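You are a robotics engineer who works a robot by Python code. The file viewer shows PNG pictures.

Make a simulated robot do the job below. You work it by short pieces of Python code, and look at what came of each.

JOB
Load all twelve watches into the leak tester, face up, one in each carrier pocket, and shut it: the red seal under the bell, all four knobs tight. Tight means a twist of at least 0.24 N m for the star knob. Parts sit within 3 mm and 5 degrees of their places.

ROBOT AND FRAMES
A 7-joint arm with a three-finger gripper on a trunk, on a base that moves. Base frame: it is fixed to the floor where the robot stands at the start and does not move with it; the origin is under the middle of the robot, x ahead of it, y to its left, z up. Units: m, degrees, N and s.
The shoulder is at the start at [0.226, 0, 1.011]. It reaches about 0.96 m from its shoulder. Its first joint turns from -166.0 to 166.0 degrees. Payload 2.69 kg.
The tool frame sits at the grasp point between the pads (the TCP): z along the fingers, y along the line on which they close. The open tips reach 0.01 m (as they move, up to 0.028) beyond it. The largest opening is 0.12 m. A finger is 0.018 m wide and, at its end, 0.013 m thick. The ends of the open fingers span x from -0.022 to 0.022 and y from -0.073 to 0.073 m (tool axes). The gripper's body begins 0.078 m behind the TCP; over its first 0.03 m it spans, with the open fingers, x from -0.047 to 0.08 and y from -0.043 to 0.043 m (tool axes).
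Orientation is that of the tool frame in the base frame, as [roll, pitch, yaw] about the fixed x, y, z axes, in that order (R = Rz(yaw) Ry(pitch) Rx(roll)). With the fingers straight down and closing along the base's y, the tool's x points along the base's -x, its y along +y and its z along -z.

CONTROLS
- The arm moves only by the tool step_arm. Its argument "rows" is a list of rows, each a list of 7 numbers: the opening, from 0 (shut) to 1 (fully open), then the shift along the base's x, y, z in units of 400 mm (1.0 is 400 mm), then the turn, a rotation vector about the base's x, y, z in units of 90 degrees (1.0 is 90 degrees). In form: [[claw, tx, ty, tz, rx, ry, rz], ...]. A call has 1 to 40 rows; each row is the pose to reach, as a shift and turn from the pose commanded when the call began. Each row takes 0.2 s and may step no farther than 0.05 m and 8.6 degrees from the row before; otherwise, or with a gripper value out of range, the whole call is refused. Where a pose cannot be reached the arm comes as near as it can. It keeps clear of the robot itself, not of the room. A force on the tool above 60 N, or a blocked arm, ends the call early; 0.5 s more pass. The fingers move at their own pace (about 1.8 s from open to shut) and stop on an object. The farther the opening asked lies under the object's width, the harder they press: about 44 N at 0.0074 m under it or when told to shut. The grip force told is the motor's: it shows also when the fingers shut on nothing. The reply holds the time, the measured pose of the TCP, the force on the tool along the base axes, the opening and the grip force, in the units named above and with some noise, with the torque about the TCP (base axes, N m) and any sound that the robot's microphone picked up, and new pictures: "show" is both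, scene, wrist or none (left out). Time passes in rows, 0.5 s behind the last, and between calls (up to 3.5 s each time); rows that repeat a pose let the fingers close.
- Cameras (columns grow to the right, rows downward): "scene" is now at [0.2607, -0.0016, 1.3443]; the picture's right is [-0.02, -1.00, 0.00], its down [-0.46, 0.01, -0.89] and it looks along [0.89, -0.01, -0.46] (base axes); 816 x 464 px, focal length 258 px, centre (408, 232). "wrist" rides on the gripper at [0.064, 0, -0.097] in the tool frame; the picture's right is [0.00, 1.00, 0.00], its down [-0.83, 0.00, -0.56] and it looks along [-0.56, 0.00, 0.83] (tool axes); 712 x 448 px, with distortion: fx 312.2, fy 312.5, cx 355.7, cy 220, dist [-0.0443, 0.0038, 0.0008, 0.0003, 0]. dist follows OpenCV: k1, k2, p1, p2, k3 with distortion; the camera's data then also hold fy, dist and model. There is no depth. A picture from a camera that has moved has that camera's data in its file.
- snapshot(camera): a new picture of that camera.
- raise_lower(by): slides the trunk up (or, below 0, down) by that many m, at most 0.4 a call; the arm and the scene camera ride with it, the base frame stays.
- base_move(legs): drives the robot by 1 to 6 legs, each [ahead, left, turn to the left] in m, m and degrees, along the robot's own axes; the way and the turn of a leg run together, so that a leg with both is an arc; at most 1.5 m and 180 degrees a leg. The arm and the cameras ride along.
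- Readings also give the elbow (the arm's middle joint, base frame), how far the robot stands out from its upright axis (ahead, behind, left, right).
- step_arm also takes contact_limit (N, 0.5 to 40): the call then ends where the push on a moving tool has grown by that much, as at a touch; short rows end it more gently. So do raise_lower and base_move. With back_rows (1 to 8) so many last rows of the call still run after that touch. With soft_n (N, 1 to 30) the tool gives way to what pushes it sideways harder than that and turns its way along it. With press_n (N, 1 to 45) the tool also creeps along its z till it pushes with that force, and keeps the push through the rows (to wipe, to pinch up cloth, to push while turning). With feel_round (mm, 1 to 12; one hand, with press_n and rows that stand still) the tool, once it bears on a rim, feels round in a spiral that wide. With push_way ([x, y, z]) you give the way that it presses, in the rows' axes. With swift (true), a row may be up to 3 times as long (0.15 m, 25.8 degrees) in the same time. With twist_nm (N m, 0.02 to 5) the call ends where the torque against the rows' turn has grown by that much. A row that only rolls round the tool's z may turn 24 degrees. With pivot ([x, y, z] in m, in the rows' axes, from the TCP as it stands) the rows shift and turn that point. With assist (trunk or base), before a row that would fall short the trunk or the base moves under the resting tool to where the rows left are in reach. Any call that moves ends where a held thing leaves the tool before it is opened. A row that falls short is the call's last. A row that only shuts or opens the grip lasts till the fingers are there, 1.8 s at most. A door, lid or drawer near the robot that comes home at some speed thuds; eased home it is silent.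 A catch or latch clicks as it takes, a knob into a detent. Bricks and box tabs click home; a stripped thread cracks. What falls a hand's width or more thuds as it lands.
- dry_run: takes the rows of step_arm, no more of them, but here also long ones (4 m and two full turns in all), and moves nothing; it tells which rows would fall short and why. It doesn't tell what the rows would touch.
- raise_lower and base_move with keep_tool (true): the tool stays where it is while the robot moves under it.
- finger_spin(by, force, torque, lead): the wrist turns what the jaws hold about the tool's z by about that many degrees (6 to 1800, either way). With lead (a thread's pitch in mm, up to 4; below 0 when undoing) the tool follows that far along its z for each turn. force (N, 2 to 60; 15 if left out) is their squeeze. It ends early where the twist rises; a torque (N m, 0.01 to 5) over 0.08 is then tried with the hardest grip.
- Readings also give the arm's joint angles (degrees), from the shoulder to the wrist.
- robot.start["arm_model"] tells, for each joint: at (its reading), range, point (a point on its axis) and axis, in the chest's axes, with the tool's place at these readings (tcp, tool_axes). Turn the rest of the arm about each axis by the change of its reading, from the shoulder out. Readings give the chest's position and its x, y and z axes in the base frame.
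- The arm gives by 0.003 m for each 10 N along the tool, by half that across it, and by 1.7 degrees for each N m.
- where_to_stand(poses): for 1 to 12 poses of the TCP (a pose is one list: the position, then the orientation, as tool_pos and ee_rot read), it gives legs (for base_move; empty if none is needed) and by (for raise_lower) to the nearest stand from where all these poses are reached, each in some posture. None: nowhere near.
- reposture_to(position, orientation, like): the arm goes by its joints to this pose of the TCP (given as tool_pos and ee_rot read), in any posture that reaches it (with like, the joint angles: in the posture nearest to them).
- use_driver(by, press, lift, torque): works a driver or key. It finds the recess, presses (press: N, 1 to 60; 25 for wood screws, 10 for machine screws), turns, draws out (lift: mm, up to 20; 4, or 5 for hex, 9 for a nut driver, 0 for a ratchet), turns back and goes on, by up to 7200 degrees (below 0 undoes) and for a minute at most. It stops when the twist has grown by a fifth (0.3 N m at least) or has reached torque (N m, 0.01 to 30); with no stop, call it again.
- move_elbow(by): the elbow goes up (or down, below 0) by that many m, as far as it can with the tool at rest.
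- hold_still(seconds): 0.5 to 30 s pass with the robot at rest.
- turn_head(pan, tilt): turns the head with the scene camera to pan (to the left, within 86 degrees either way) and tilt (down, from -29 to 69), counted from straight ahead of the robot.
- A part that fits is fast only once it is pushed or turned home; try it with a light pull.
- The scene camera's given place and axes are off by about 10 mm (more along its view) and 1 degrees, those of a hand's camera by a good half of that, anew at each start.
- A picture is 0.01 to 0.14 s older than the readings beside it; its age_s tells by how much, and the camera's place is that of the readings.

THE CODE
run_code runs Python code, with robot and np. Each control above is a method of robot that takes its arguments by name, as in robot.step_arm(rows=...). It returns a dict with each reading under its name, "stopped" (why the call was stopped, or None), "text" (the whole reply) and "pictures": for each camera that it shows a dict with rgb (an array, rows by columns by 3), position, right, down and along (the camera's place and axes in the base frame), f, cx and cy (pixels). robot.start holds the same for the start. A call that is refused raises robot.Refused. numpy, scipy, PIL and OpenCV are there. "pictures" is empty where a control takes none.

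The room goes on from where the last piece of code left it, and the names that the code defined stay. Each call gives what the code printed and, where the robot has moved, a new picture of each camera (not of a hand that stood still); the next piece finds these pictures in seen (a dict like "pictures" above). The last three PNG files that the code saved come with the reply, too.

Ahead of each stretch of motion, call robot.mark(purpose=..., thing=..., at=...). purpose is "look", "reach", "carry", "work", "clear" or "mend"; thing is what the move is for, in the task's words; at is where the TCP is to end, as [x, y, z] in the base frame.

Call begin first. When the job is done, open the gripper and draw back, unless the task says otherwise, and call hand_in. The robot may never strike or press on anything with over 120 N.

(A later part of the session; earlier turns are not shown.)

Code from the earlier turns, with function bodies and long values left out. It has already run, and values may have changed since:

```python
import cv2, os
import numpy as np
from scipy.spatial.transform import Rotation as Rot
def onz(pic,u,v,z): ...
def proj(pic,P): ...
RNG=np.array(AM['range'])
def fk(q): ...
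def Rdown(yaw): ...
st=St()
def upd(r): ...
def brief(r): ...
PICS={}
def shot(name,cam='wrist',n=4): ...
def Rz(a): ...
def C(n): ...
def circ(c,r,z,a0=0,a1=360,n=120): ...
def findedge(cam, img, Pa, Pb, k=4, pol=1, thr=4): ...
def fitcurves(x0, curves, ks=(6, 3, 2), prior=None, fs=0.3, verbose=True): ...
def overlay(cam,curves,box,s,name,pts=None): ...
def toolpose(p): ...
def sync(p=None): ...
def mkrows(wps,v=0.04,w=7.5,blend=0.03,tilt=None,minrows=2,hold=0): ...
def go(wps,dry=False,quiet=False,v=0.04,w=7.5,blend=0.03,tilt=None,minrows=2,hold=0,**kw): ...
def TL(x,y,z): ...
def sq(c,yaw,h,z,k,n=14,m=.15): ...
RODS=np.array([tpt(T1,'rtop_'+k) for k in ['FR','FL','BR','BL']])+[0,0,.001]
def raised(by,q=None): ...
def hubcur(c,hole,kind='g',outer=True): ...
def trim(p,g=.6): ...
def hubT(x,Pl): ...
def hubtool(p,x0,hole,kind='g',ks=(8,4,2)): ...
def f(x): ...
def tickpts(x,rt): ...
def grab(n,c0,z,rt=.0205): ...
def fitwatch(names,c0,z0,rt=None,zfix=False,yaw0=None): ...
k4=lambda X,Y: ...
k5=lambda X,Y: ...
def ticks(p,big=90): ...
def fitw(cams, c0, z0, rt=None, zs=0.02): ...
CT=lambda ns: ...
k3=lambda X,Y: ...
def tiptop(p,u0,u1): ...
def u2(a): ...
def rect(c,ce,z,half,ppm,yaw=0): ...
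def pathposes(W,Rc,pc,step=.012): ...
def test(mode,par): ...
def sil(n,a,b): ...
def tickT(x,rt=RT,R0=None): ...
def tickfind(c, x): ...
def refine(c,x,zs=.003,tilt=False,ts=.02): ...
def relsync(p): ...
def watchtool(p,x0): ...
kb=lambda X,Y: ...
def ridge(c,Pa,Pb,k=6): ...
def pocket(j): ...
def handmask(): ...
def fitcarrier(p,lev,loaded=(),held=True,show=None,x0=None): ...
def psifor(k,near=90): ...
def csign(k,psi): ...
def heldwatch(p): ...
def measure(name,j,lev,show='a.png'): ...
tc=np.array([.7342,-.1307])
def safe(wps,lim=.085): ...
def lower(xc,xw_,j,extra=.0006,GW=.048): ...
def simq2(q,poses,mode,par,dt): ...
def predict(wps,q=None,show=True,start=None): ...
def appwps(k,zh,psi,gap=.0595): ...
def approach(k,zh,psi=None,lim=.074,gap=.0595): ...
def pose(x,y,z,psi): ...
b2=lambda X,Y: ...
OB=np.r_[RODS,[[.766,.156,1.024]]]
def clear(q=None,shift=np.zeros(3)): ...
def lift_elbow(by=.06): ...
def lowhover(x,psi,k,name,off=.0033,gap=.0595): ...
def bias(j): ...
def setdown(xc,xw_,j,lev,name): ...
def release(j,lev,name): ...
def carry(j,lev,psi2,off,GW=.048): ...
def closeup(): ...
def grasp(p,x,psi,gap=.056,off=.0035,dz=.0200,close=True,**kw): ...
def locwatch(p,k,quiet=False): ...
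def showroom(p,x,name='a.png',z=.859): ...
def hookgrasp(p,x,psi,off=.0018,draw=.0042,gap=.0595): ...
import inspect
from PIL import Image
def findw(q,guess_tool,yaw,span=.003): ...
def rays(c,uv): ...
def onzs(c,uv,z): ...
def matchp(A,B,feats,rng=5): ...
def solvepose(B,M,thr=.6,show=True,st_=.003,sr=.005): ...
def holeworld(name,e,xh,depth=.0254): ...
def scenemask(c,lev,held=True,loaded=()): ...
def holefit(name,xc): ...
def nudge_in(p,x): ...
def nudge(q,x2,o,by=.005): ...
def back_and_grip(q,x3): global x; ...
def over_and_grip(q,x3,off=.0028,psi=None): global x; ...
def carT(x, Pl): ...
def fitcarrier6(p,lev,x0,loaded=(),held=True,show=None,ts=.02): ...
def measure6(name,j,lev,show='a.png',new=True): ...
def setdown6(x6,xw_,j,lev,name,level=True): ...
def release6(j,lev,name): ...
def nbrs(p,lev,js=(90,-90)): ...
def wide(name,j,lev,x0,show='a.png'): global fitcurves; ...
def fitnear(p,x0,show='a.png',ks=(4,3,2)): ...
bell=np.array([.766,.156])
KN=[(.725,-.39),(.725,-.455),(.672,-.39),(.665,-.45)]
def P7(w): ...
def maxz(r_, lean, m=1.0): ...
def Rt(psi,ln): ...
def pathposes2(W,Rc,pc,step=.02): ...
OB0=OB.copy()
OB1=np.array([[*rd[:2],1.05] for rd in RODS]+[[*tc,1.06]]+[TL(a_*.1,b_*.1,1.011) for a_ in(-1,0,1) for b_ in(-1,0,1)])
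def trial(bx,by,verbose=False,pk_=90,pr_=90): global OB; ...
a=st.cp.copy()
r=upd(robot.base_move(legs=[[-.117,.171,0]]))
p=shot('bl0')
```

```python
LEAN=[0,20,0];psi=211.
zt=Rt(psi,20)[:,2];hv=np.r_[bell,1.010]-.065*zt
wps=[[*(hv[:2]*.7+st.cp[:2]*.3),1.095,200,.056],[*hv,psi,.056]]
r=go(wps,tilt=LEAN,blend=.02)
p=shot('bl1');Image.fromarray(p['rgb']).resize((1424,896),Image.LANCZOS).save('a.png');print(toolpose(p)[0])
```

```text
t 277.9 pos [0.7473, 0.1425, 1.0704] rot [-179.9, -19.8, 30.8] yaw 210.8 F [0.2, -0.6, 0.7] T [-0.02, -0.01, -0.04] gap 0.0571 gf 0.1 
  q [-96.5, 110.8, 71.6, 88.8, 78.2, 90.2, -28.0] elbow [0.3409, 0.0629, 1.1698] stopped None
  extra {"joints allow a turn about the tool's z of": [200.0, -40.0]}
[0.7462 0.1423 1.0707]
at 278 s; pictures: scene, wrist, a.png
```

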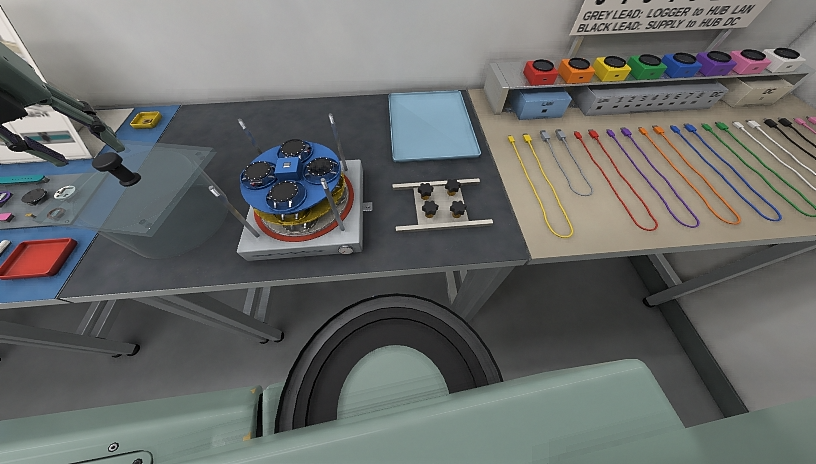

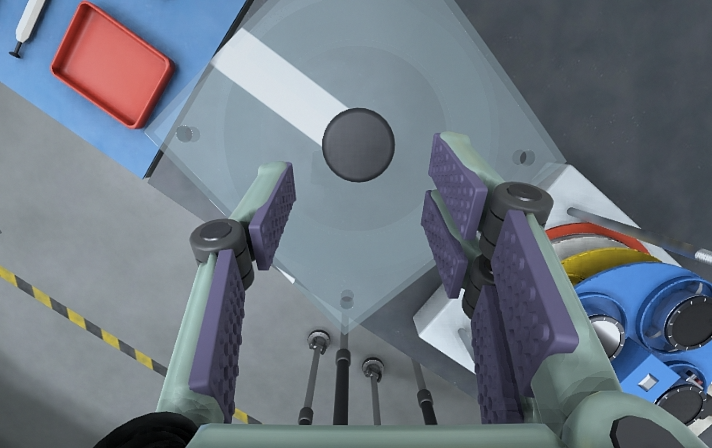

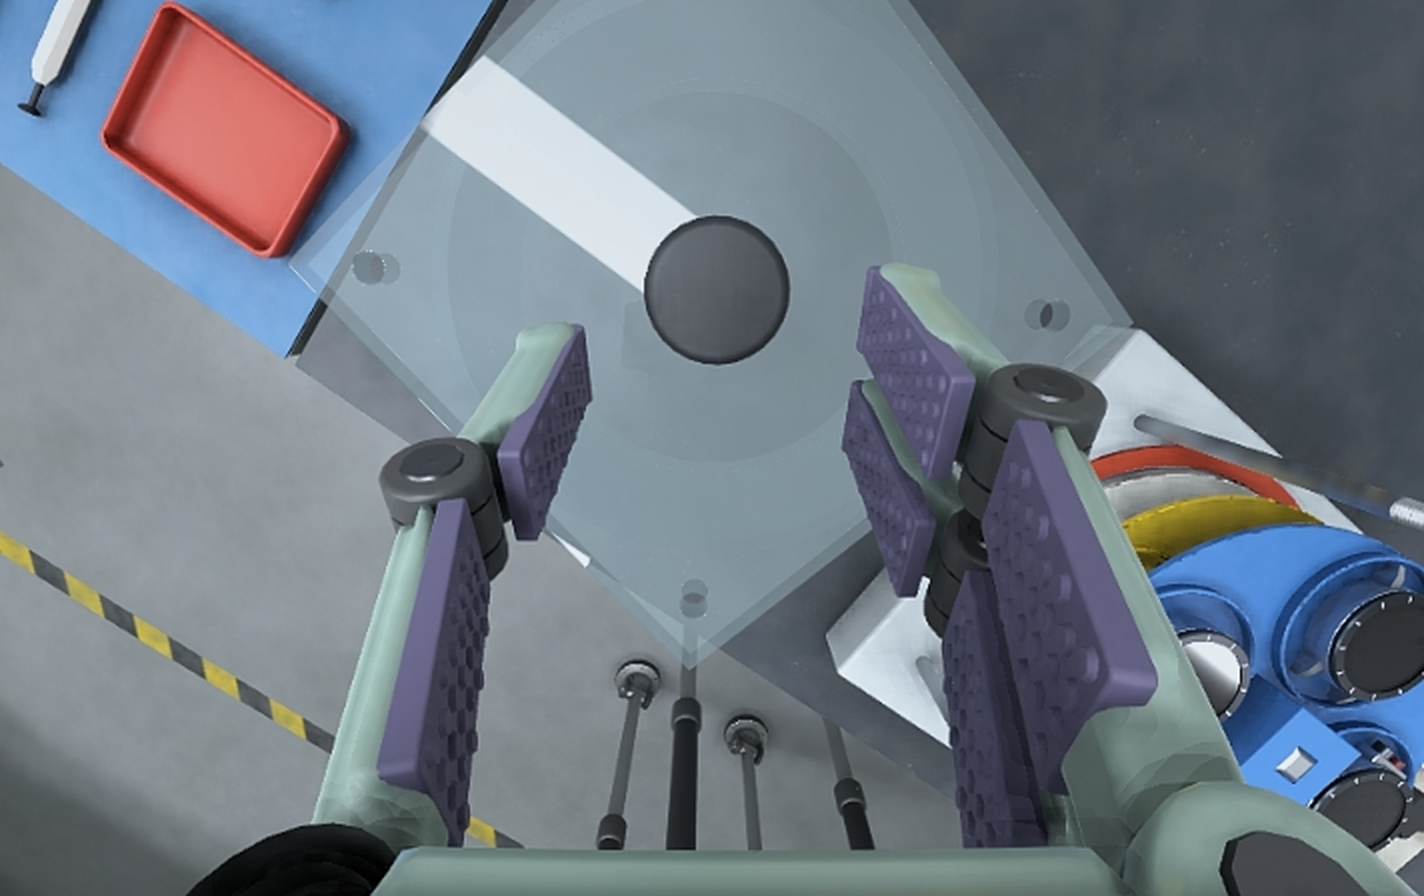

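```python
def tiles(p,cs,h=16,s=14,name='a.png',pts=None,stretch=True):
    W=Image.new('RGB',(2*h*s*len(cs),2*h*s))
    for i,(u,v) in enumerate(cs):
        u,v=int(round(u)),int(round(v));A=np.pad(p['rgb'].astype(float),((60,60),(60,60),(0,0)),mode='edge')[v-h+60:v+h+60,u-h+60:u+h+60]
        if stretch: lo,hi=np.percentile(A.mean(2),[1,99]);A=(A-A.mean(2,keepdims=True))+((A.mean(2,keepdims=True)-lo)/(hi-lo+1e-6)*200+25)
        im=np.array(Image.fromarray(np.clip(A,0,255).astype(np.uint8)).resize((2*h*s,2*h*s),Image.BICUBIC))
        if pts is not None:
            for col,P in zip([(0,255,0),(255,0,255),(255,255,0),(255,0,0)],pts):
                for a_,b_ in P: cv2.circle(im,(int((a_-u+h+.5)*s),int((b_-v+h+.5)*s)),1,col,-1)
        W.paste(Image.fromarray(im),(2*h*s*i,0))
    W.save(name)
p=PICS['bl1'];tiles(p,[(188,134),(523,157),(347,299)])
c=C(p)
for uv in[(185,133),(527,157),(346.5,302)]: print(onz(c,*uv,.969))
print(onz(c,358.5,145,1.016),onz(c,322.5,145,1.013),onz(c,394.5,145,1.013))
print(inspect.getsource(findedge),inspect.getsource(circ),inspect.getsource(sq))
```

```text
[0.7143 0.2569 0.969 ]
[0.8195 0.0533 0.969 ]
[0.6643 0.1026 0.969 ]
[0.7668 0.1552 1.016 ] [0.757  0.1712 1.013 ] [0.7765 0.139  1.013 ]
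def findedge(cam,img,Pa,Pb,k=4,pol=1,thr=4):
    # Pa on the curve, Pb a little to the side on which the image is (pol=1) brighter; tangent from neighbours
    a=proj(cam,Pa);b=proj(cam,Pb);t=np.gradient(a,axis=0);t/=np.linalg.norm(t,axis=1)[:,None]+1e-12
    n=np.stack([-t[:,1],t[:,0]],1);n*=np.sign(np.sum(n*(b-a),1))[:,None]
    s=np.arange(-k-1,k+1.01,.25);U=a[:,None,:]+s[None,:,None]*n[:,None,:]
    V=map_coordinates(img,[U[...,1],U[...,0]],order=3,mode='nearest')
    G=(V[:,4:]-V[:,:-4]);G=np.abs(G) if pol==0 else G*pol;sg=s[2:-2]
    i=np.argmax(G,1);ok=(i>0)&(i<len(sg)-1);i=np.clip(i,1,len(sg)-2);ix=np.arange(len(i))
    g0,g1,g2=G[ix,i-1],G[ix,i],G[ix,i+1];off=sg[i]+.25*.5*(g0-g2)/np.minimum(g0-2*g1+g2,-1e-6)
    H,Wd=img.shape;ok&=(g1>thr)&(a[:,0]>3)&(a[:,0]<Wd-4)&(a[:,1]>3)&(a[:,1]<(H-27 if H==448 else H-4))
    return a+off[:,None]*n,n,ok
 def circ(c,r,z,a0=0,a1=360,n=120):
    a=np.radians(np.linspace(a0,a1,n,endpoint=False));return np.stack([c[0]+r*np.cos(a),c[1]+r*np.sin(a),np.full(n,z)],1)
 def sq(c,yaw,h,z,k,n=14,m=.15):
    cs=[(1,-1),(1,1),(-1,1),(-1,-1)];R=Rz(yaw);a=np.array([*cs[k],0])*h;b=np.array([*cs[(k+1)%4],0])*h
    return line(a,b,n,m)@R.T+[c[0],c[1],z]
at 278 s; pictures: a.png
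```

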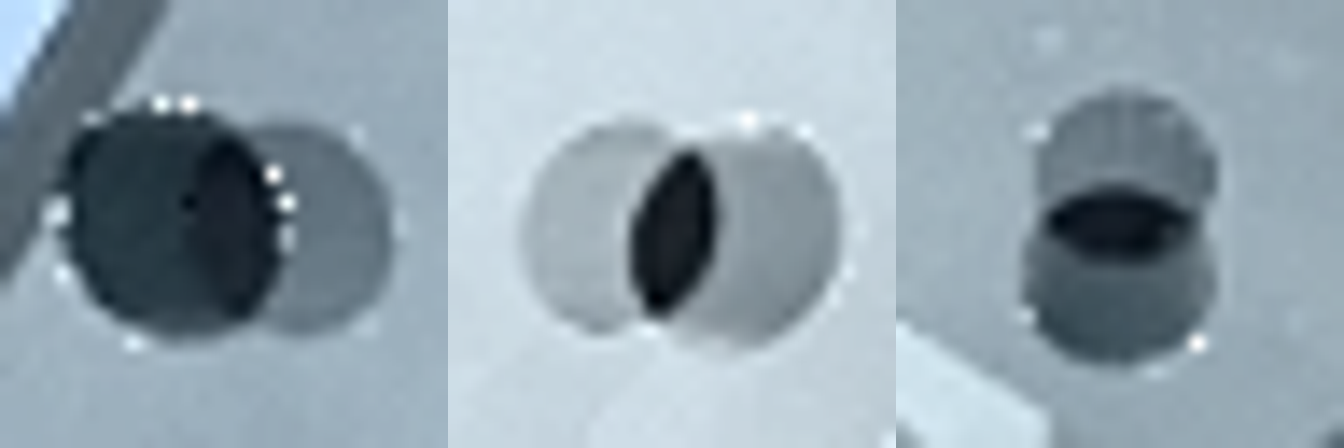

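```python
HS=.082;HL=[(1,1),(-1,1),(-1,-1),(1,-1)]
def bellcur(c,x0,mask=None,thr=2.):
    Ig=c['rgb'].astype(float).mean(2);cur=[]
    for a_,b_ in HL:
        u=proj(c,carT(x0,np.array([[a_*HS,b_*HS,0]])))[0]
        if not(10<u[0]<702 and 10<u[1]<415): continue
        for bot in(0,1):
            cur.append((c,Ig,lambda x,a_=a_,b_=b_,bot=bot:(carT(x,circ([a_*HS,b_*HS],x[6],-bot*x[7],n=36)),carT(x,circ([a_*HS,b_*HS],x[6]+.001,-bot*x[7],n=36))),1,thr,mask))
    return cur
x0=np.array([.7669,.1551,-17.3,.969,0,0,.0054,.012])
xB=fitcurves(x0,bellcur(c,x0),ks=(2,1.5,1),prior=lambda x:np.array([x[4]/.002,x[5]/.002]),fs=.2);print(xB,np.degrees(xB[4:6]))
def holepts(c,x): return [proj(c,np.concatenate([carT(x,circ([a_*HS,b_*HS],x[6],-bot*x[7],n=36)) for a_,b_ in HL])) for bot in(0,1)]
tiles(p,[(188,134),(523,157),(347,299)],pts=holepts(c,xB))
Ig=c['rgb'].astype(float).mean(2)
xk=fitcurves([.7668,.1552,.0185],[(c,Ig,lambda x:(circ(x,x[2],1.0135,n=60),circ(x,x[2]+.001,1.0135,n=60)),1,10)],ks=(4,2));print(xk)
# side views of the handle
for n in['w26','w21','w23']:
    cc=C(n);print(n,proj(cc,np.array([[*xB[:2],.969],[*xB[:2],1.016]])))
def handle(x,H):
    return [carT(x,circ([0,0],r_,z_,n=60)) for r_,z_ in H]
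H=[(.0185,.047),(.0185,.036),(.011,.004),(.016,.003),(.016,0)]
overlay(C('w21'),[np.concatenate(handle(xB,H)[:2]),np.concatenate(handle(xB,H)[2:])],(560,0,712,100),8,'b.png')
overlay(C('w26'),[np.concatenate(handle(xB,H)[:2]),np.concatenate(handle(xB,H)[2:])],(550,260,650,360),9,'c.png')
```

```text
n [36, 36, 36, 36, 35, 36] med res 0.11
[  0.7663   0.1553 -17.6957   0.9674  -0.0004  -0.0004   0.0053   0.0113] [-0.0256 -0.0201]
n [60] med res 0.09
[0.7664 0.1552 0.019 ]
w26 [[573.6097 288.1435]
 [606.3788 331.1234]]
w21 [[621.4096  19.641 ]
 [699.8322  23.427 ]]
w23 [[349.3157 401.7642]
 [348.6821 451.5638]]
at 278 s; pictures: a.png, b.png, c.png
```

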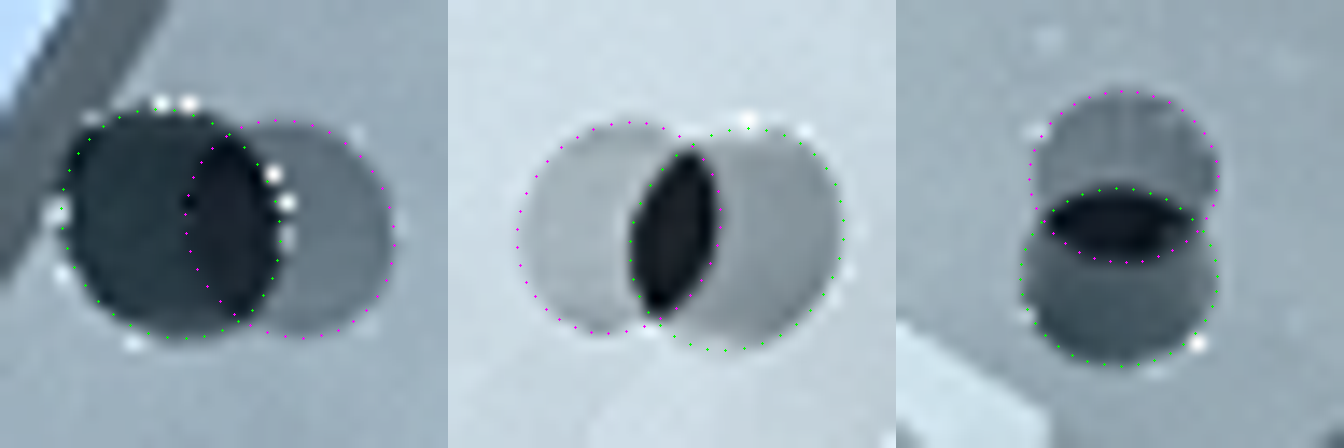

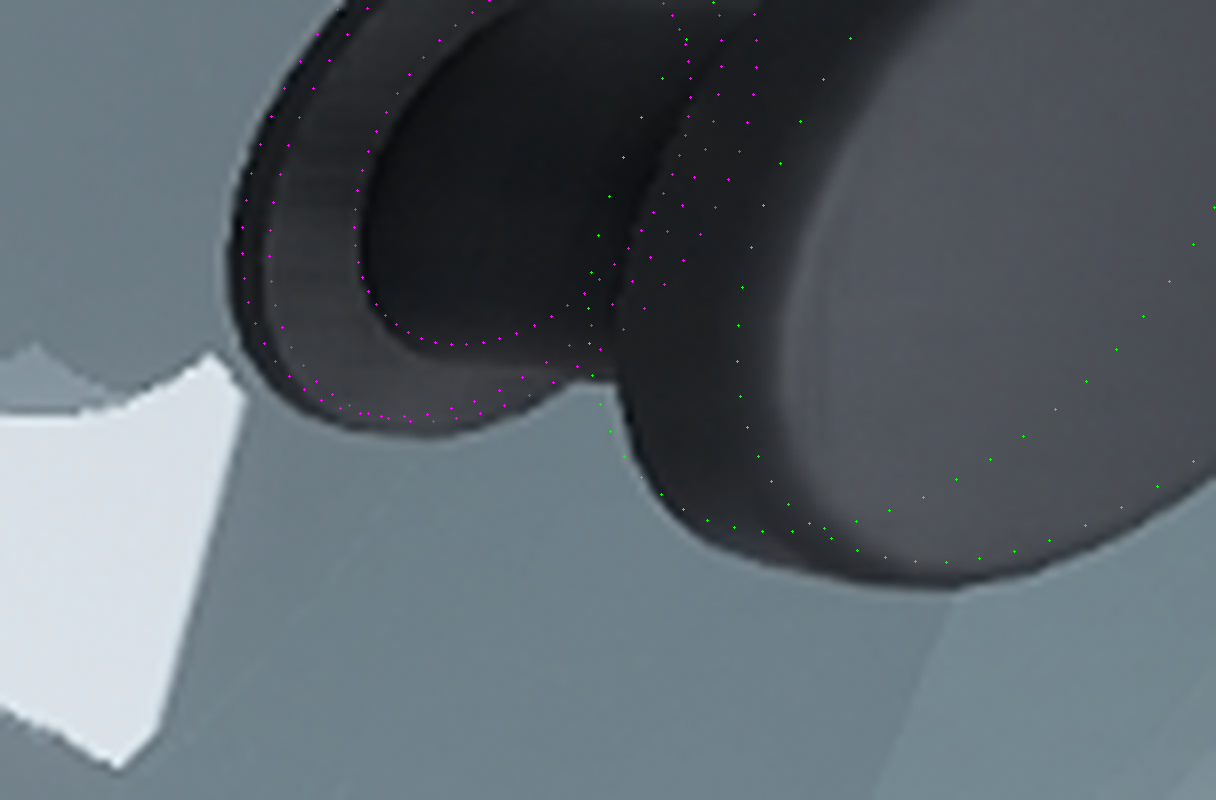

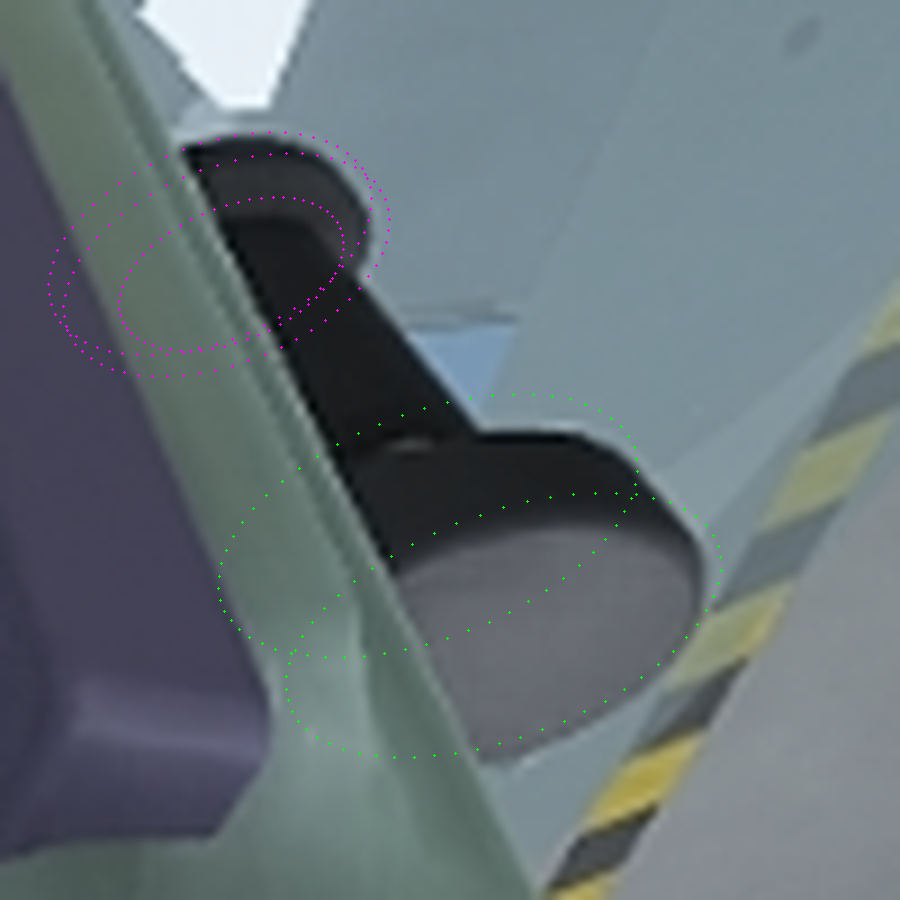

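```python
relsync(p);psi=205.;zt=Rt(psi,20)[:,2];head=np.r_[xB[:2],xB[3]+.043];gp=head-.010*zt
wps=[[*(gp-.035*zt),psi,.056],[*gp,psi,.056]]
rows,_,_=mkrows(wps+[[gp[0],gp[1],1.15,psi,0],[gp[0]-.01,gp[1]-.04,1.218,psi+2,0],[*(tc-.01*zt[:2]),1.218,217.3,0],[*(tc-.01*zt[:2]),1.06,217.3,0]],tilt=LEAN)
print(len(rows),robot.dry_run(rows=rows)['text'])
r=go(wps,tilt=LEAN,v=.015,blend=.008)
p=shot('bl2');c=C(p)
def fitbell(c,x0,ks=(4,2,1.5,1),tp=.002,mask=None,fix=True):
    return fitcurves(x0,bellcur(c,x0,mask),ks=ks,prior=lambda x:np.r_[x[4]/tp,x[5]/tp,(x[6:8]-xB[6:8])/.0001],fs=.2)
x2=fitbell(c,xB);t,R=toolpose(p);print(x2,'head in tool',(R.T@(carT(x2,np.array([[0,0,.043]]))[0]-t)*1000).round(1))
tiles(p,[u for u in proj(c,carT(x2,np.array([[a_*HS,b_*HS,-.005] for a_,b_ in HL]))) if 0<u[1]<430],h=24,s=10,pts=holepts(c,x2))
```

```text
19 would fall short: row 11, 12, 13, 14, 15 (row 11: the arm would meet the robot's body; short by 0.043 m and 2.0 degrees; another posture of the arm reaches the last pose; with assist the robot looks for a place from which the rows are in reach)
t 279.4 pos [0.7651, 0.1543, 1.021] rot [180.0, -19.7, 25.2] yaw 205.2 F [-0.3, -0.4, -0.7] T [-0.02, 0.0, 0.02] gap 0.0571 gf 0.0 
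  q [-95.1, 106.0, 75.2, 88.7, 81.3, 86.2, -22.0] elbow [0.3486, 0.072, 1.141] stopped None
  extra {"joints allow a turn about the tool's z of": [190.0, -140.0]}
n [35, 30, 34, 34, 36, 32] med res 0.15
[  0.7673   0.1558 -17.7017   0.9683  -0.0012   0.0008   0.0053   0.0113] head in tool [-0.5  0.3  9.5]
at 279 s; pictures: scene, wrist, a.png
```

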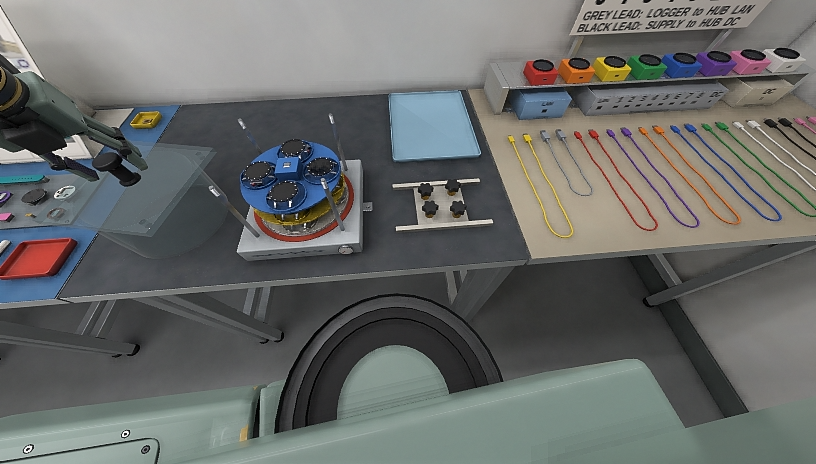

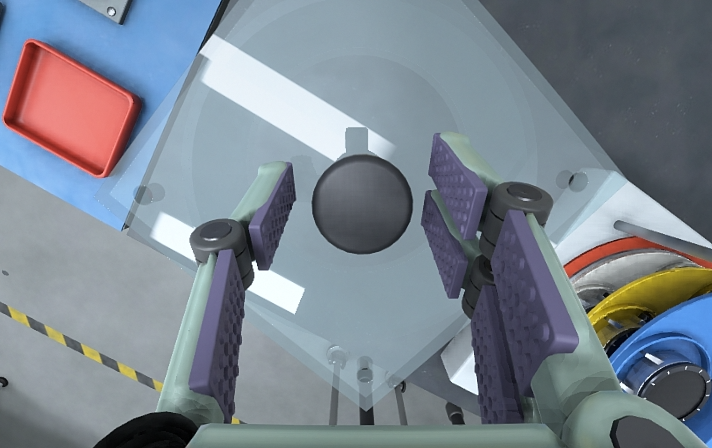

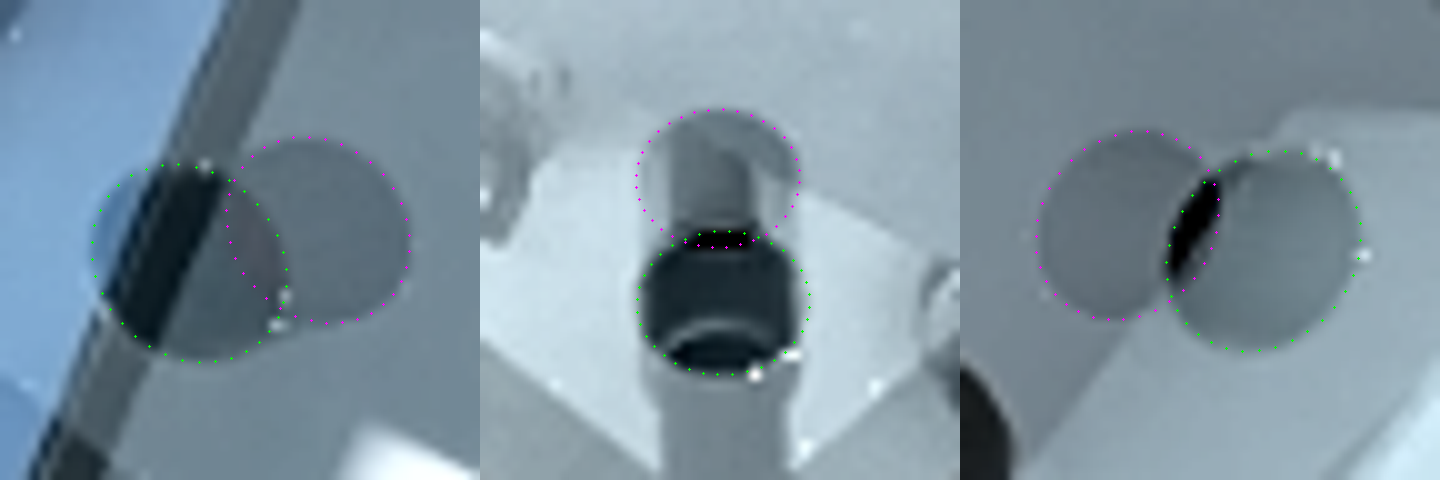

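```python
def rows2(W,v=.04,w=7.5,g=0.):
    # W: [x,y,z,psi,lean]; straight pieces from the commanded pose
    p0,R0=st.cp,st.cR;l0=np.degrees(Rot.from_matrix(Rdown(st.cyaw).T@R0).as_rotvec())[1];cur=np.r_[p0,st.cyaw,l0];rows=[];ws=[]
    for b in np.array(W,float):
        n=int(np.ceil(max(np.linalg.norm(b[:3]-cur[:3])/v,np.abs(b[3:]-cur[3:]).max()/w,1)))
        for t in np.linspace(0,1,n+1)[1:]:
            x_=cur+(b-cur)*t;rows.append([g/.12,*((x_[:3]-p0)/.4),*(Rot.from_matrix(Rt(x_[3],x_[4])@R0.T).as_rotvec(degrees=True)/90)]);ws.append(x_)
        cur=b
    return [[float(a_) for a_ in r_] for r_ in rows],ws
def dr(W,**kw):
    rows,ws=rows2(W,**kw);t=robot.dry_run(rows=rows)['text']
    import re;m=re.search(r'short: row (\d+)',t)
    return t+('' if not m else '  @ '+str(np.round(ws[int(m.group(1))-1],3)))
a=st.cp.copy();tg=tc-.01*zt[:2]
for z in(1.18,1.20,1.21,1.22,1.24):
    print(z,'up  ',dr([[a[0],a[1],z,205,20]]))
    print(z,'over',dr([[a[0],a[1],z,205,20],[*tg,z,217.3,20]]))
```

```text
1.18 up   every row is in reach
1.18 over every row is in reach
1.2 up   every row is in reach
1.2 over would fall short: row 11, 12, 13 (row 11: the arm would meet the robot's body; short by 0.011 m and 0.0 degrees; another posture of the arm reaches the last pose; with assist the robot looks for a place from which the rows are in reach)  @ [  0.739  -0.061   1.2   214.225  20.   ]
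1.21 up   every row is in reach
1.21 over would fall short: row 10, 11, 12, 13 (row 10: the arm would meet the robot's body; short by 0.012 m and 1.0 degrees; another posture of the arm reaches the last pose; with assist the robot looks for a place from which the rows are in reach)  @ [  0.743  -0.025   1.21  212.688  20.   ]
1.22 up   every row is in reach
1.22 over would fall short: row 10, 11, 12, 13, 14 (row 10: the arm would meet the robot's body; short by 0.02 m and 1.0 degrees; another posture of the arm reaches the last pose; with assist the robot looks for a place from which the rows are in reach)  @ [  0.747   0.011   1.22  211.15   20.   ]
1.24 up   every row is in reach
1.24 over would fall short: row 8, 9, 10, 11, 12, 13, 14 (row 8: the arm would meet the robot's body; short by 0.035 m and 2.0 degrees; another posture of the arm reaches the last pose; with assist the robot looks for a place from which the rows are in reach)  @ [  0.755   0.082   1.24  208.075  20.   ]
at 279 s; pictures: scene, wrist
```

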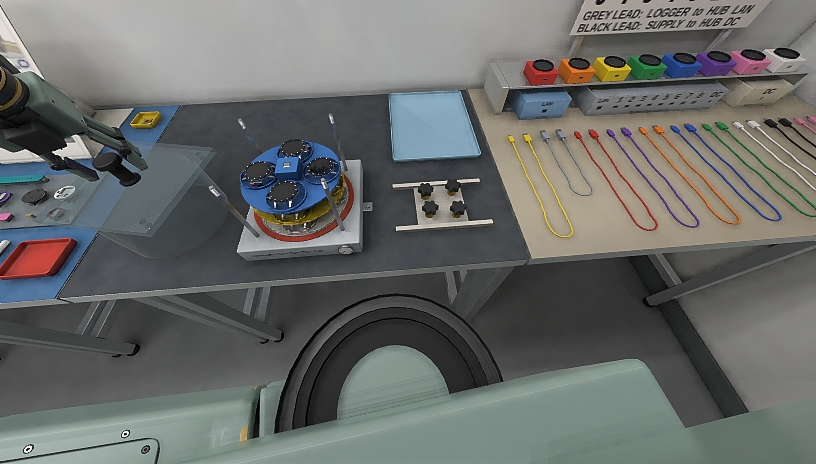

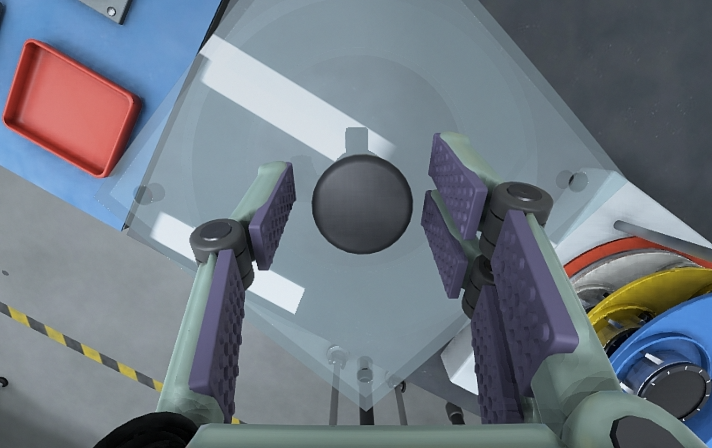

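```python
def topz(tg,psi2,ln,psi1=205,via=None):
    out=None
    for z in np.arange(1.18,1.301,.01):
        t=dr([[a[0],a[1],1.15,psi1,ln],[*(a[:2]*.8+tg*.2),z,psi1,ln],[*tg,z,psi2,ln]])
        if 'every' in t: out=round(z,3)
        else: break
    return out,t[18:140]
for ln in(20,25,30):
    for sh in[(0,0),(.06,0),(.12,0),(0,.1),(0,-.1)]: print(ln,sh,topz(tg+sh,217.3,ln))
for ps in(190,200,230): print('psi',ps,topz(tg,ps,20))
```

```text
20 (0, 0) (np.float64(1.18), "row 12 (row 12: the arm would meet the robot's body; short by 0.032 m and 2.0 degrees; another posture of the arm reaches ")
20 (0.06, 0) (np.float64(1.22), "row 10, 11, 12, 13 (row 10: the arm would meet the robot's body; short by 0.015 m and 1.0 degrees; another posture of the ")
20 (0.12, 0) (np.float64(1.24), 'row 13 (row 13: joint 2, 6 at its end (1 is at the shoulder); short by 0.021 m and 1.0 degrees; another posture of the arm')
20 (0, 0.1) (np.float64(1.19), "row 10 (row 10: the arm would meet the robot's body; short by 0.017 m and 1.0 degrees; another posture of the arm reaches ")
20 (0, -0.1) (np.float64(1.19), "row 12, 13, 14, 15 (row 12: the arm would meet the robot's body; short by 0.015 m and 1.0 degrees; another posture of the ")
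25 (0, 0) (np.float64(1.19), "row 12 (row 12: the arm would meet the robot's body; short by 0.022 m and 1.0 degrees; another posture of the arm reaches ")
25 (0.06, 0) (np.float64(1.24), "row 11, 12, 13 (row 11: the arm would meet the robot's body; short by 0.027 m and 1.0 degrees; another posture of the arm ")
25 (0.12, 0) (np.float64(1.26), 'row 14 (row 14: joint 2, 6 at its end (1 is at the shoulder); short by 0.028 m and 2.0 degrees; another posture of the arm')
25 (0, 0.1) (np.float64(1.21), "row 10 (row 10: the arm would meet the robot's body; short by 0.017 m and 1.0 degrees; another posture of the arm reaches ")
25 (0, -0.1) (np.float64(1.2), "row 13, 14, 15 (row 13: the arm would meet the robot's body; short by 0.033 m and 1.0 degrees; another posture of the arm ")
30 (0, 0) (np.float64(1.2), "row 13 (row 13: the arm would meet the robot's body; short by 0.02 m and 1.0 degrees; another posture of the arm reaches t")
30 (0.06, 0) (np.float64(1.25), "row 14 (row 14: the arm would meet the robot's body; short by 0.04 m and 2.0 degrees; another posture of the arm reaches t")
30 (0.12, 0) (np.float64(1.27), 'row 14 (row 14: joint 2, 6 at its end (1 is at the shoulder); short by 0.008 m and 1.0 degrees; another posture of the arm')
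30 (0, 0.1) (np.float64(1.23), "row 11 (row 11: the arm would meet the robot's body; short by 0.017 m and 1.0 degrees; another posture of the arm reaches ")
30 (0, -0.1) (np.float64(1.2), "row 14, 15 (row 14: the arm would meet the robot's body; short by 0.02 m and 1.0 degrees; another posture of the arm reach")
psi 190 (np.float64(1.22), "row 10, 11, 12, 13 (row 10: the arm would meet the robot's body; short by 0.014 m and 1.0 degrees; another posture of the ")
psi 200 (np.float64(1.21), "row 12, 13 (row 12: the arm would meet the robot's body; short by 0.038 m and 1.0 degrees; another posture of the arm reac")
psi 230 (None, "row 11, 12 (row 11: the arm would meet the robot's body; short by 0.027 m and 3.0 degrees; another posture of the arm reac")
at 279 s; pictures: scene, wrist
```

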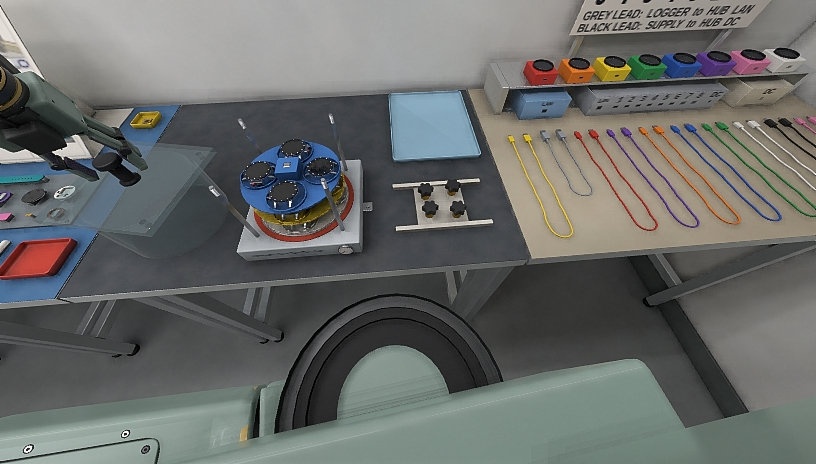

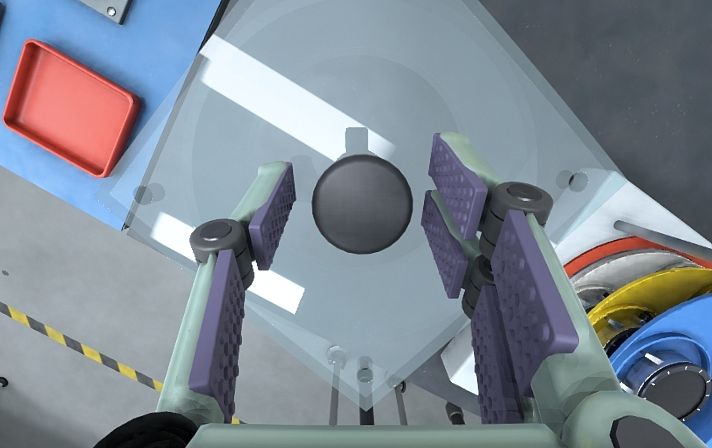

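```python
bx0,by0=st.r['robot x, y, heading'][:2]
def trial2(bx,by,verbose=False,pk_=90,pr_=90):
    global OB
    sh=np.array([bx-bx0,by-by0,0]);Rc=np.array(st.r['chest axes']).T;pc=np.array(st.r['chest position'])+sh
    q=np.array(st.r['joint angles'],float);cur=np.r_[st.cp+sh,st.cyaw,20];res=[]
    WB=[[*cur[:2],1.225,205,20],[*tg,1.225,217.3,20],[*tg,1.063,217.3,20],[*tg,1.12,217.3,20]]
    WK=[]
    for kn,rd in zip(KN,RODS): WK+=[[*kn,1.10,pk_,0],[*kn,.90,pk_,0],[*kn,1.10,pk_,0],[*rd[:2],1.10,pr_,0],[*rd[:2],1.06,pr_,0],[*rd[:2],1.10,pr_,0]]
    for W,ob in[(WB,OB0+[0,0,-9]),(WK,OB1)]:
        OB=ob;worst=0;marg=99;cl=9
        for w in W:
            PP=pathposes2([cur,w],Rc,pc);Q=simq2(q,PP,'wln',(80,2,.05),0);q=Q[-1];cur=np.array(w,float)
            e=np.linalg.norm(fk(q)[0]-PP[-1][0]);worst=max(worst,e);m=np.minimum(Q-RNG[:,0],RNG[:,1]-Q).min();marg=min(marg,m)
            c_=np.min([clear(x,sh) for x in Q[::3]]);cl=min(cl,c_)
            if verbose: print(np.round(w,3),q.round(0),round(e,4),c_)
        res.append((float(round(worst,4)),float(round(marg,1)),float(cl)))
    OB=OB0;return res
for bx,by in[(.03,-.3),(.03,-.38),(.03,-.45),(.07,-.42),(.07,-.48),(.1,-.5),(-.02,-.35),(.1,-.56)]:
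    sh=np.array([bx-bx0,by-by0]);print(bx,by,trial2(bx,by),dr([[a[0],a[1],1.23,205,20],[*(tg-sh),1.23,217.3,20],[*(tg-sh),1.06,217.3,20]])[:90])
```

```text
0.03 -0.3 [(0.0, 1.6, 9.0), (0.0, 4.8, 0.071)] every row is in reach
0.03 -0.38 [(0.0, 2.9, 9.0), (0.0007, 4.5, 0.092)] every row is in reach
0.03 -0.45 [(0.0, 4.0, 9.0), (0.6671, 0.0, 0.115)] every row is in reach
0.07 -0.42 [(0.0, 3.6, 9.0), (0.0001, 4.3, 0.097)] would fall short: row 10 (row 10: the arm would meet the robot's body; short by 0.03 m and
0.07 -0.48 [(0.0, 4.3, 9.0), (0.7695, 0.0, 0.119)] every row is in reach
0.1 -0.5 [(0.0, 4.6, 9.0), (1.1415, 0.0, 0.123)] would fall short: row 8 (row 8: the arm would meet the robot's body; short by 0.016 m and 
-0.02 -0.35 [(0.0, 2.6, 9.0), (0.4053, 0.0, 0.096)] every row is in reach
0.1 -0.56 [(0.0, 5.1, 9.0), (0.8556, 0.0, 0.147)] every row is in reach
at 279 s; pictures: scene, wrist
```

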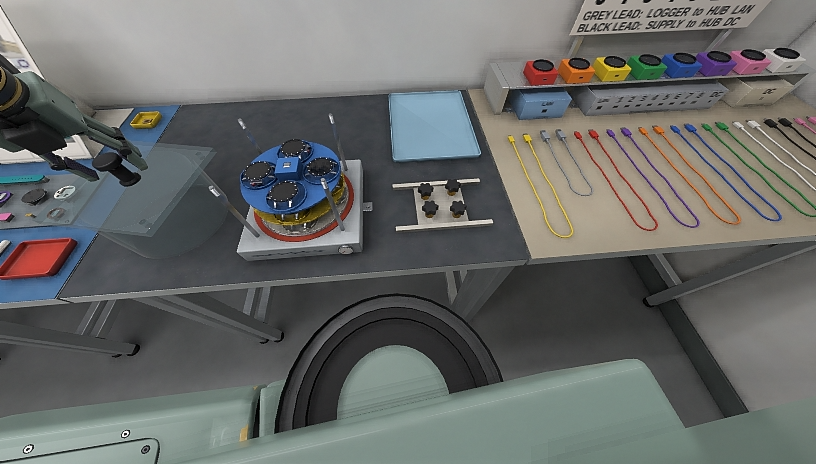

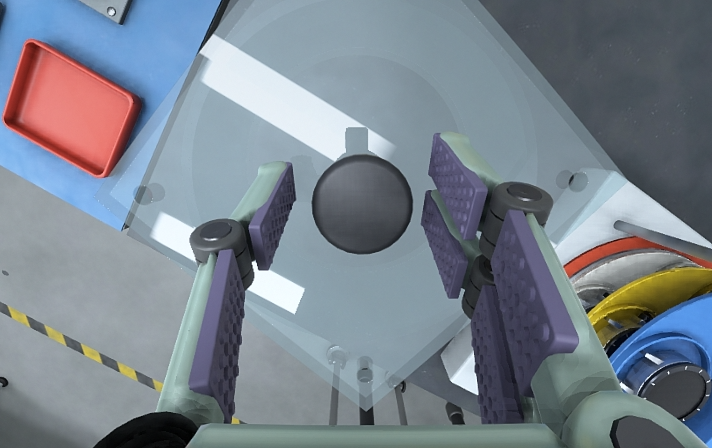

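```python
r=go([[*st.cp,st.cyaw,0.]],tilt=LEAN,minrows=1,hold=1)
p=shot('bl3');c=C(p);x3=fitbell(c,x2,tp=.01);t,R=toolpose(p);print(x3,np.degrees(x3[4:6]),'head in tool',(R.T@(carT(x3,np.array([[0,0,.043]]))[0]-t)*1000).round(1))
assert .033<r['finger_gap']<.04 and r['grasp_force']>35
a=st.cp.copy()
robot.mark(purpose='carry',thing='bell',at=[*tg,1.063])
r=go([[a[0],a[1],a[2]+.015,st.cyaw,0]],tilt=LEAN,v=.005,hold=2)
p=shot('bl4');c=C(p);x4=x3.copy();x4[3]+=.012;x4=fitbell(c,x4,ks=(5,3,1.5,1),tp=.02);t,R=toolpose(p);print(x4,np.degrees(x4[4:6]),'head in tool',(R.T@(carT(x4,np.array([[0,0,.043]]))[0]-t)*1000).round(1))
tiles(p,[u for u in proj(c,carT(x4,np.array([[a_*HS,b_*HS,-.005] for a_,b_ in HL]))) if 0<u[1]<430],h=24,s=10,pts=holepts(c,x4))
```

```text
t 280.8 pos [0.7651, 0.1542, 1.021] rot [-179.8, -20.0, 25.3] yaw 205.4 F [0.5, 0.2, 0.5] T [0.0, 0.0, 0.07] gap 0.0367 gf 43.7 
  q [-95.1, 106.1, 75.2, 89.0, 81.5, 86.1, -22.3] elbow [0.3503, 0.0705, 1.142] stopped None
  extra {'mean force': [0.09, -0.08, 0.21], "joints allow a turn about the tool's z of": [190.0, -140.0]}
n [34, 30, 36, 34, 36, 34] med res 0.11
[  0.7674   0.1553 -17.6383   0.968   -0.0016  -0.0002   0.0053   0.0113] [-0.0912 -0.0093] head in tool [-0.5  0.1  9.6]
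t 283.0 pos [0.7663, 0.1549, 1.0346] rot [-179.8, -19.7, 25.2] yaw 205.3 F [0.3, 0.2, -10.1] T [-0.02, 0.01, 0.02] gap 0.0367 gf 43.5 
  q [-94.6, 107.3, 74.2, 87.4, 80.4, 87.4, -21.5] elbow [0.3517, 0.0688, 1.1506] stopped None
  extra {'mean force': [0.06, 0.02, -10.63], "joints allow a turn about the tool's z of": [190.0, -120.0]}
n [33, 34, 36, 35, 36, 34] med res 0.14
[  0.7668   0.1552 -17.7972   0.9823  -0.0047   0.003    0.0053   0.0113] [-0.2702  0.1713] head in tool [-0.5  0.   9.6]
at 283 s; pictures: scene, wrist, a.png
```

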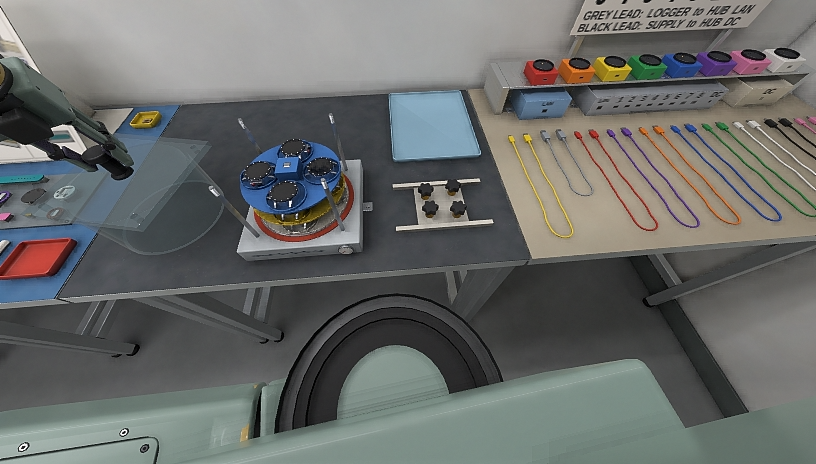

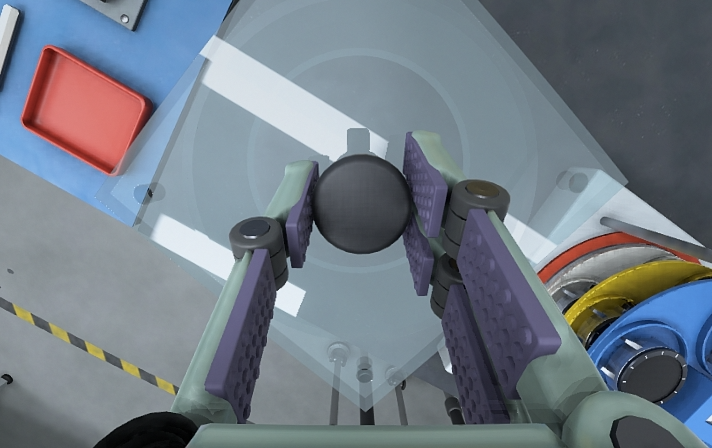

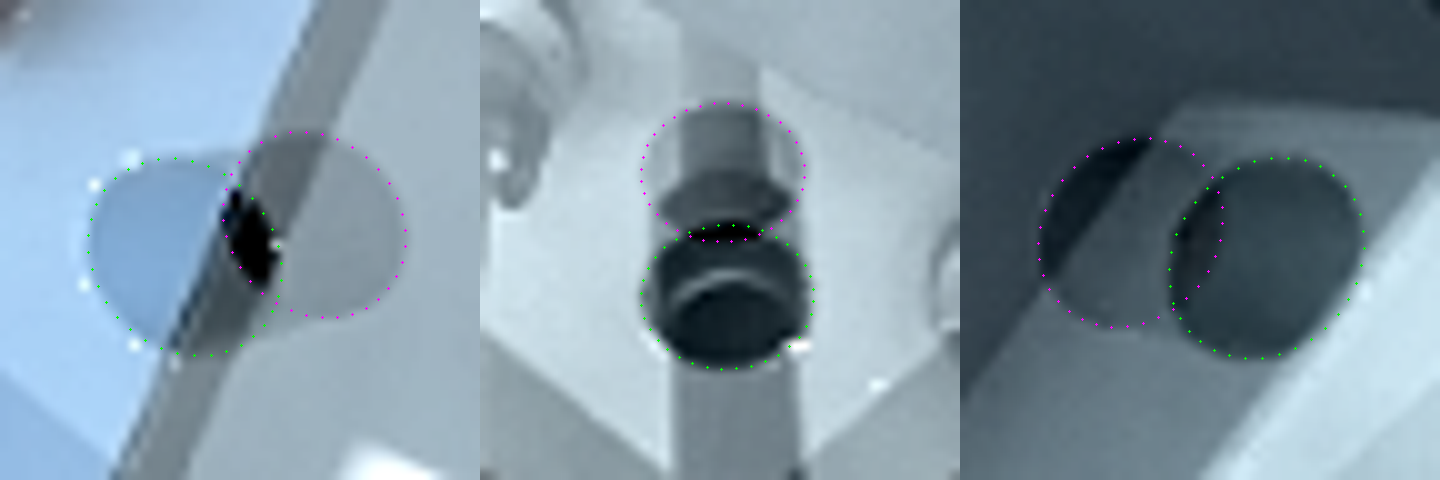

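```python
def bellrel(p,x):
    t,R=toolpose(p);Rb=Rot.from_rotvec([x[4],x[5],0]).as_matrix()@Rz(x[2]);return R.T@(np.array([x[0],x[1],x[3]])-t),R.T@Rb
def bellpred(p,rel):
    t,R=toolpose(p);o=t+R@rel[0];Rb=R@rel[1];z=Rb[:,2];ax=np.cross([0,0,1],z);Rw=Rot.from_rotvec(-ax).as_matrix()@Rb
    return np.array([o[0],o[1],np.degrees(np.arctan2(Rw[1,0],Rw[0,0])),o[2],ax[0],ax[1],xB[6],xB[7]])
REL=bellrel(p,x4)
def heldbell(name,show='a.png',new=True,mask=None):
    global REL
    p=shot(name) if new else PICS[name];c=C(p);x0=bellpred(p,REL)
    x=fitcurves(x0,bellcur(c,x0,mask),ks=(2,1.5,1),prior=lambda x:np.r_[(x[4:6]-x0[4:6])/.003,(x[6:8]-xB[6:8])/.0001],fs=.2)
    print('bell',x[:4],'tilt',np.degrees(x[4:6]).round(2),'moved in grip mm',((x-x0)[[0,1,3]]*1000).round(2),'yaw %.2f'%(x-x0)[2],np.degrees((x-x0)[4:6]).round(2))
    if show: tiles(p,[u for u in proj(c,carT(x,np.array([[a_*HS,b_*HS,-.005] for a_,b_ in HL]))) if 0<u[1]<430],h=24,s=10,pts=holepts(c,x),name=show)
    return p,x
r=go([[a[0],a[1],1.230,st.cyaw,0]],tilt=LEAN,v=.028,hold=1)
p,x5=heldbell('bl5')
```

```text
t 285.1 pos [0.7663, 0.1538, 1.23] rot [-179.8, -20.1, 25.1] yaw 205.2 F [0.1, 0.3, -11.2] T [-0.01, 0.0, -0.02] gap 0.0367 gf 43.4 
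  q [-77.8, 115.1, 54.2, 56.5, 90.5, 112.8, -10.7] elbow [0.4422, 0.0302, 1.2067] stopped None
  extra {"joints allow a turn about the tool's z of": [180.0, -130.0]}
n [36, 27, 32, 32, 36, 36] med res 0.14
bell [  0.7675   0.1547 -17.9354   1.1776] tilt [-0.   -0.21] moved in grip mm [0.06 0.01 0.04] yaw -0.01 [ 0.08 -0.1 ]
at 285 s; pictures: scene, wrist, a.png
```

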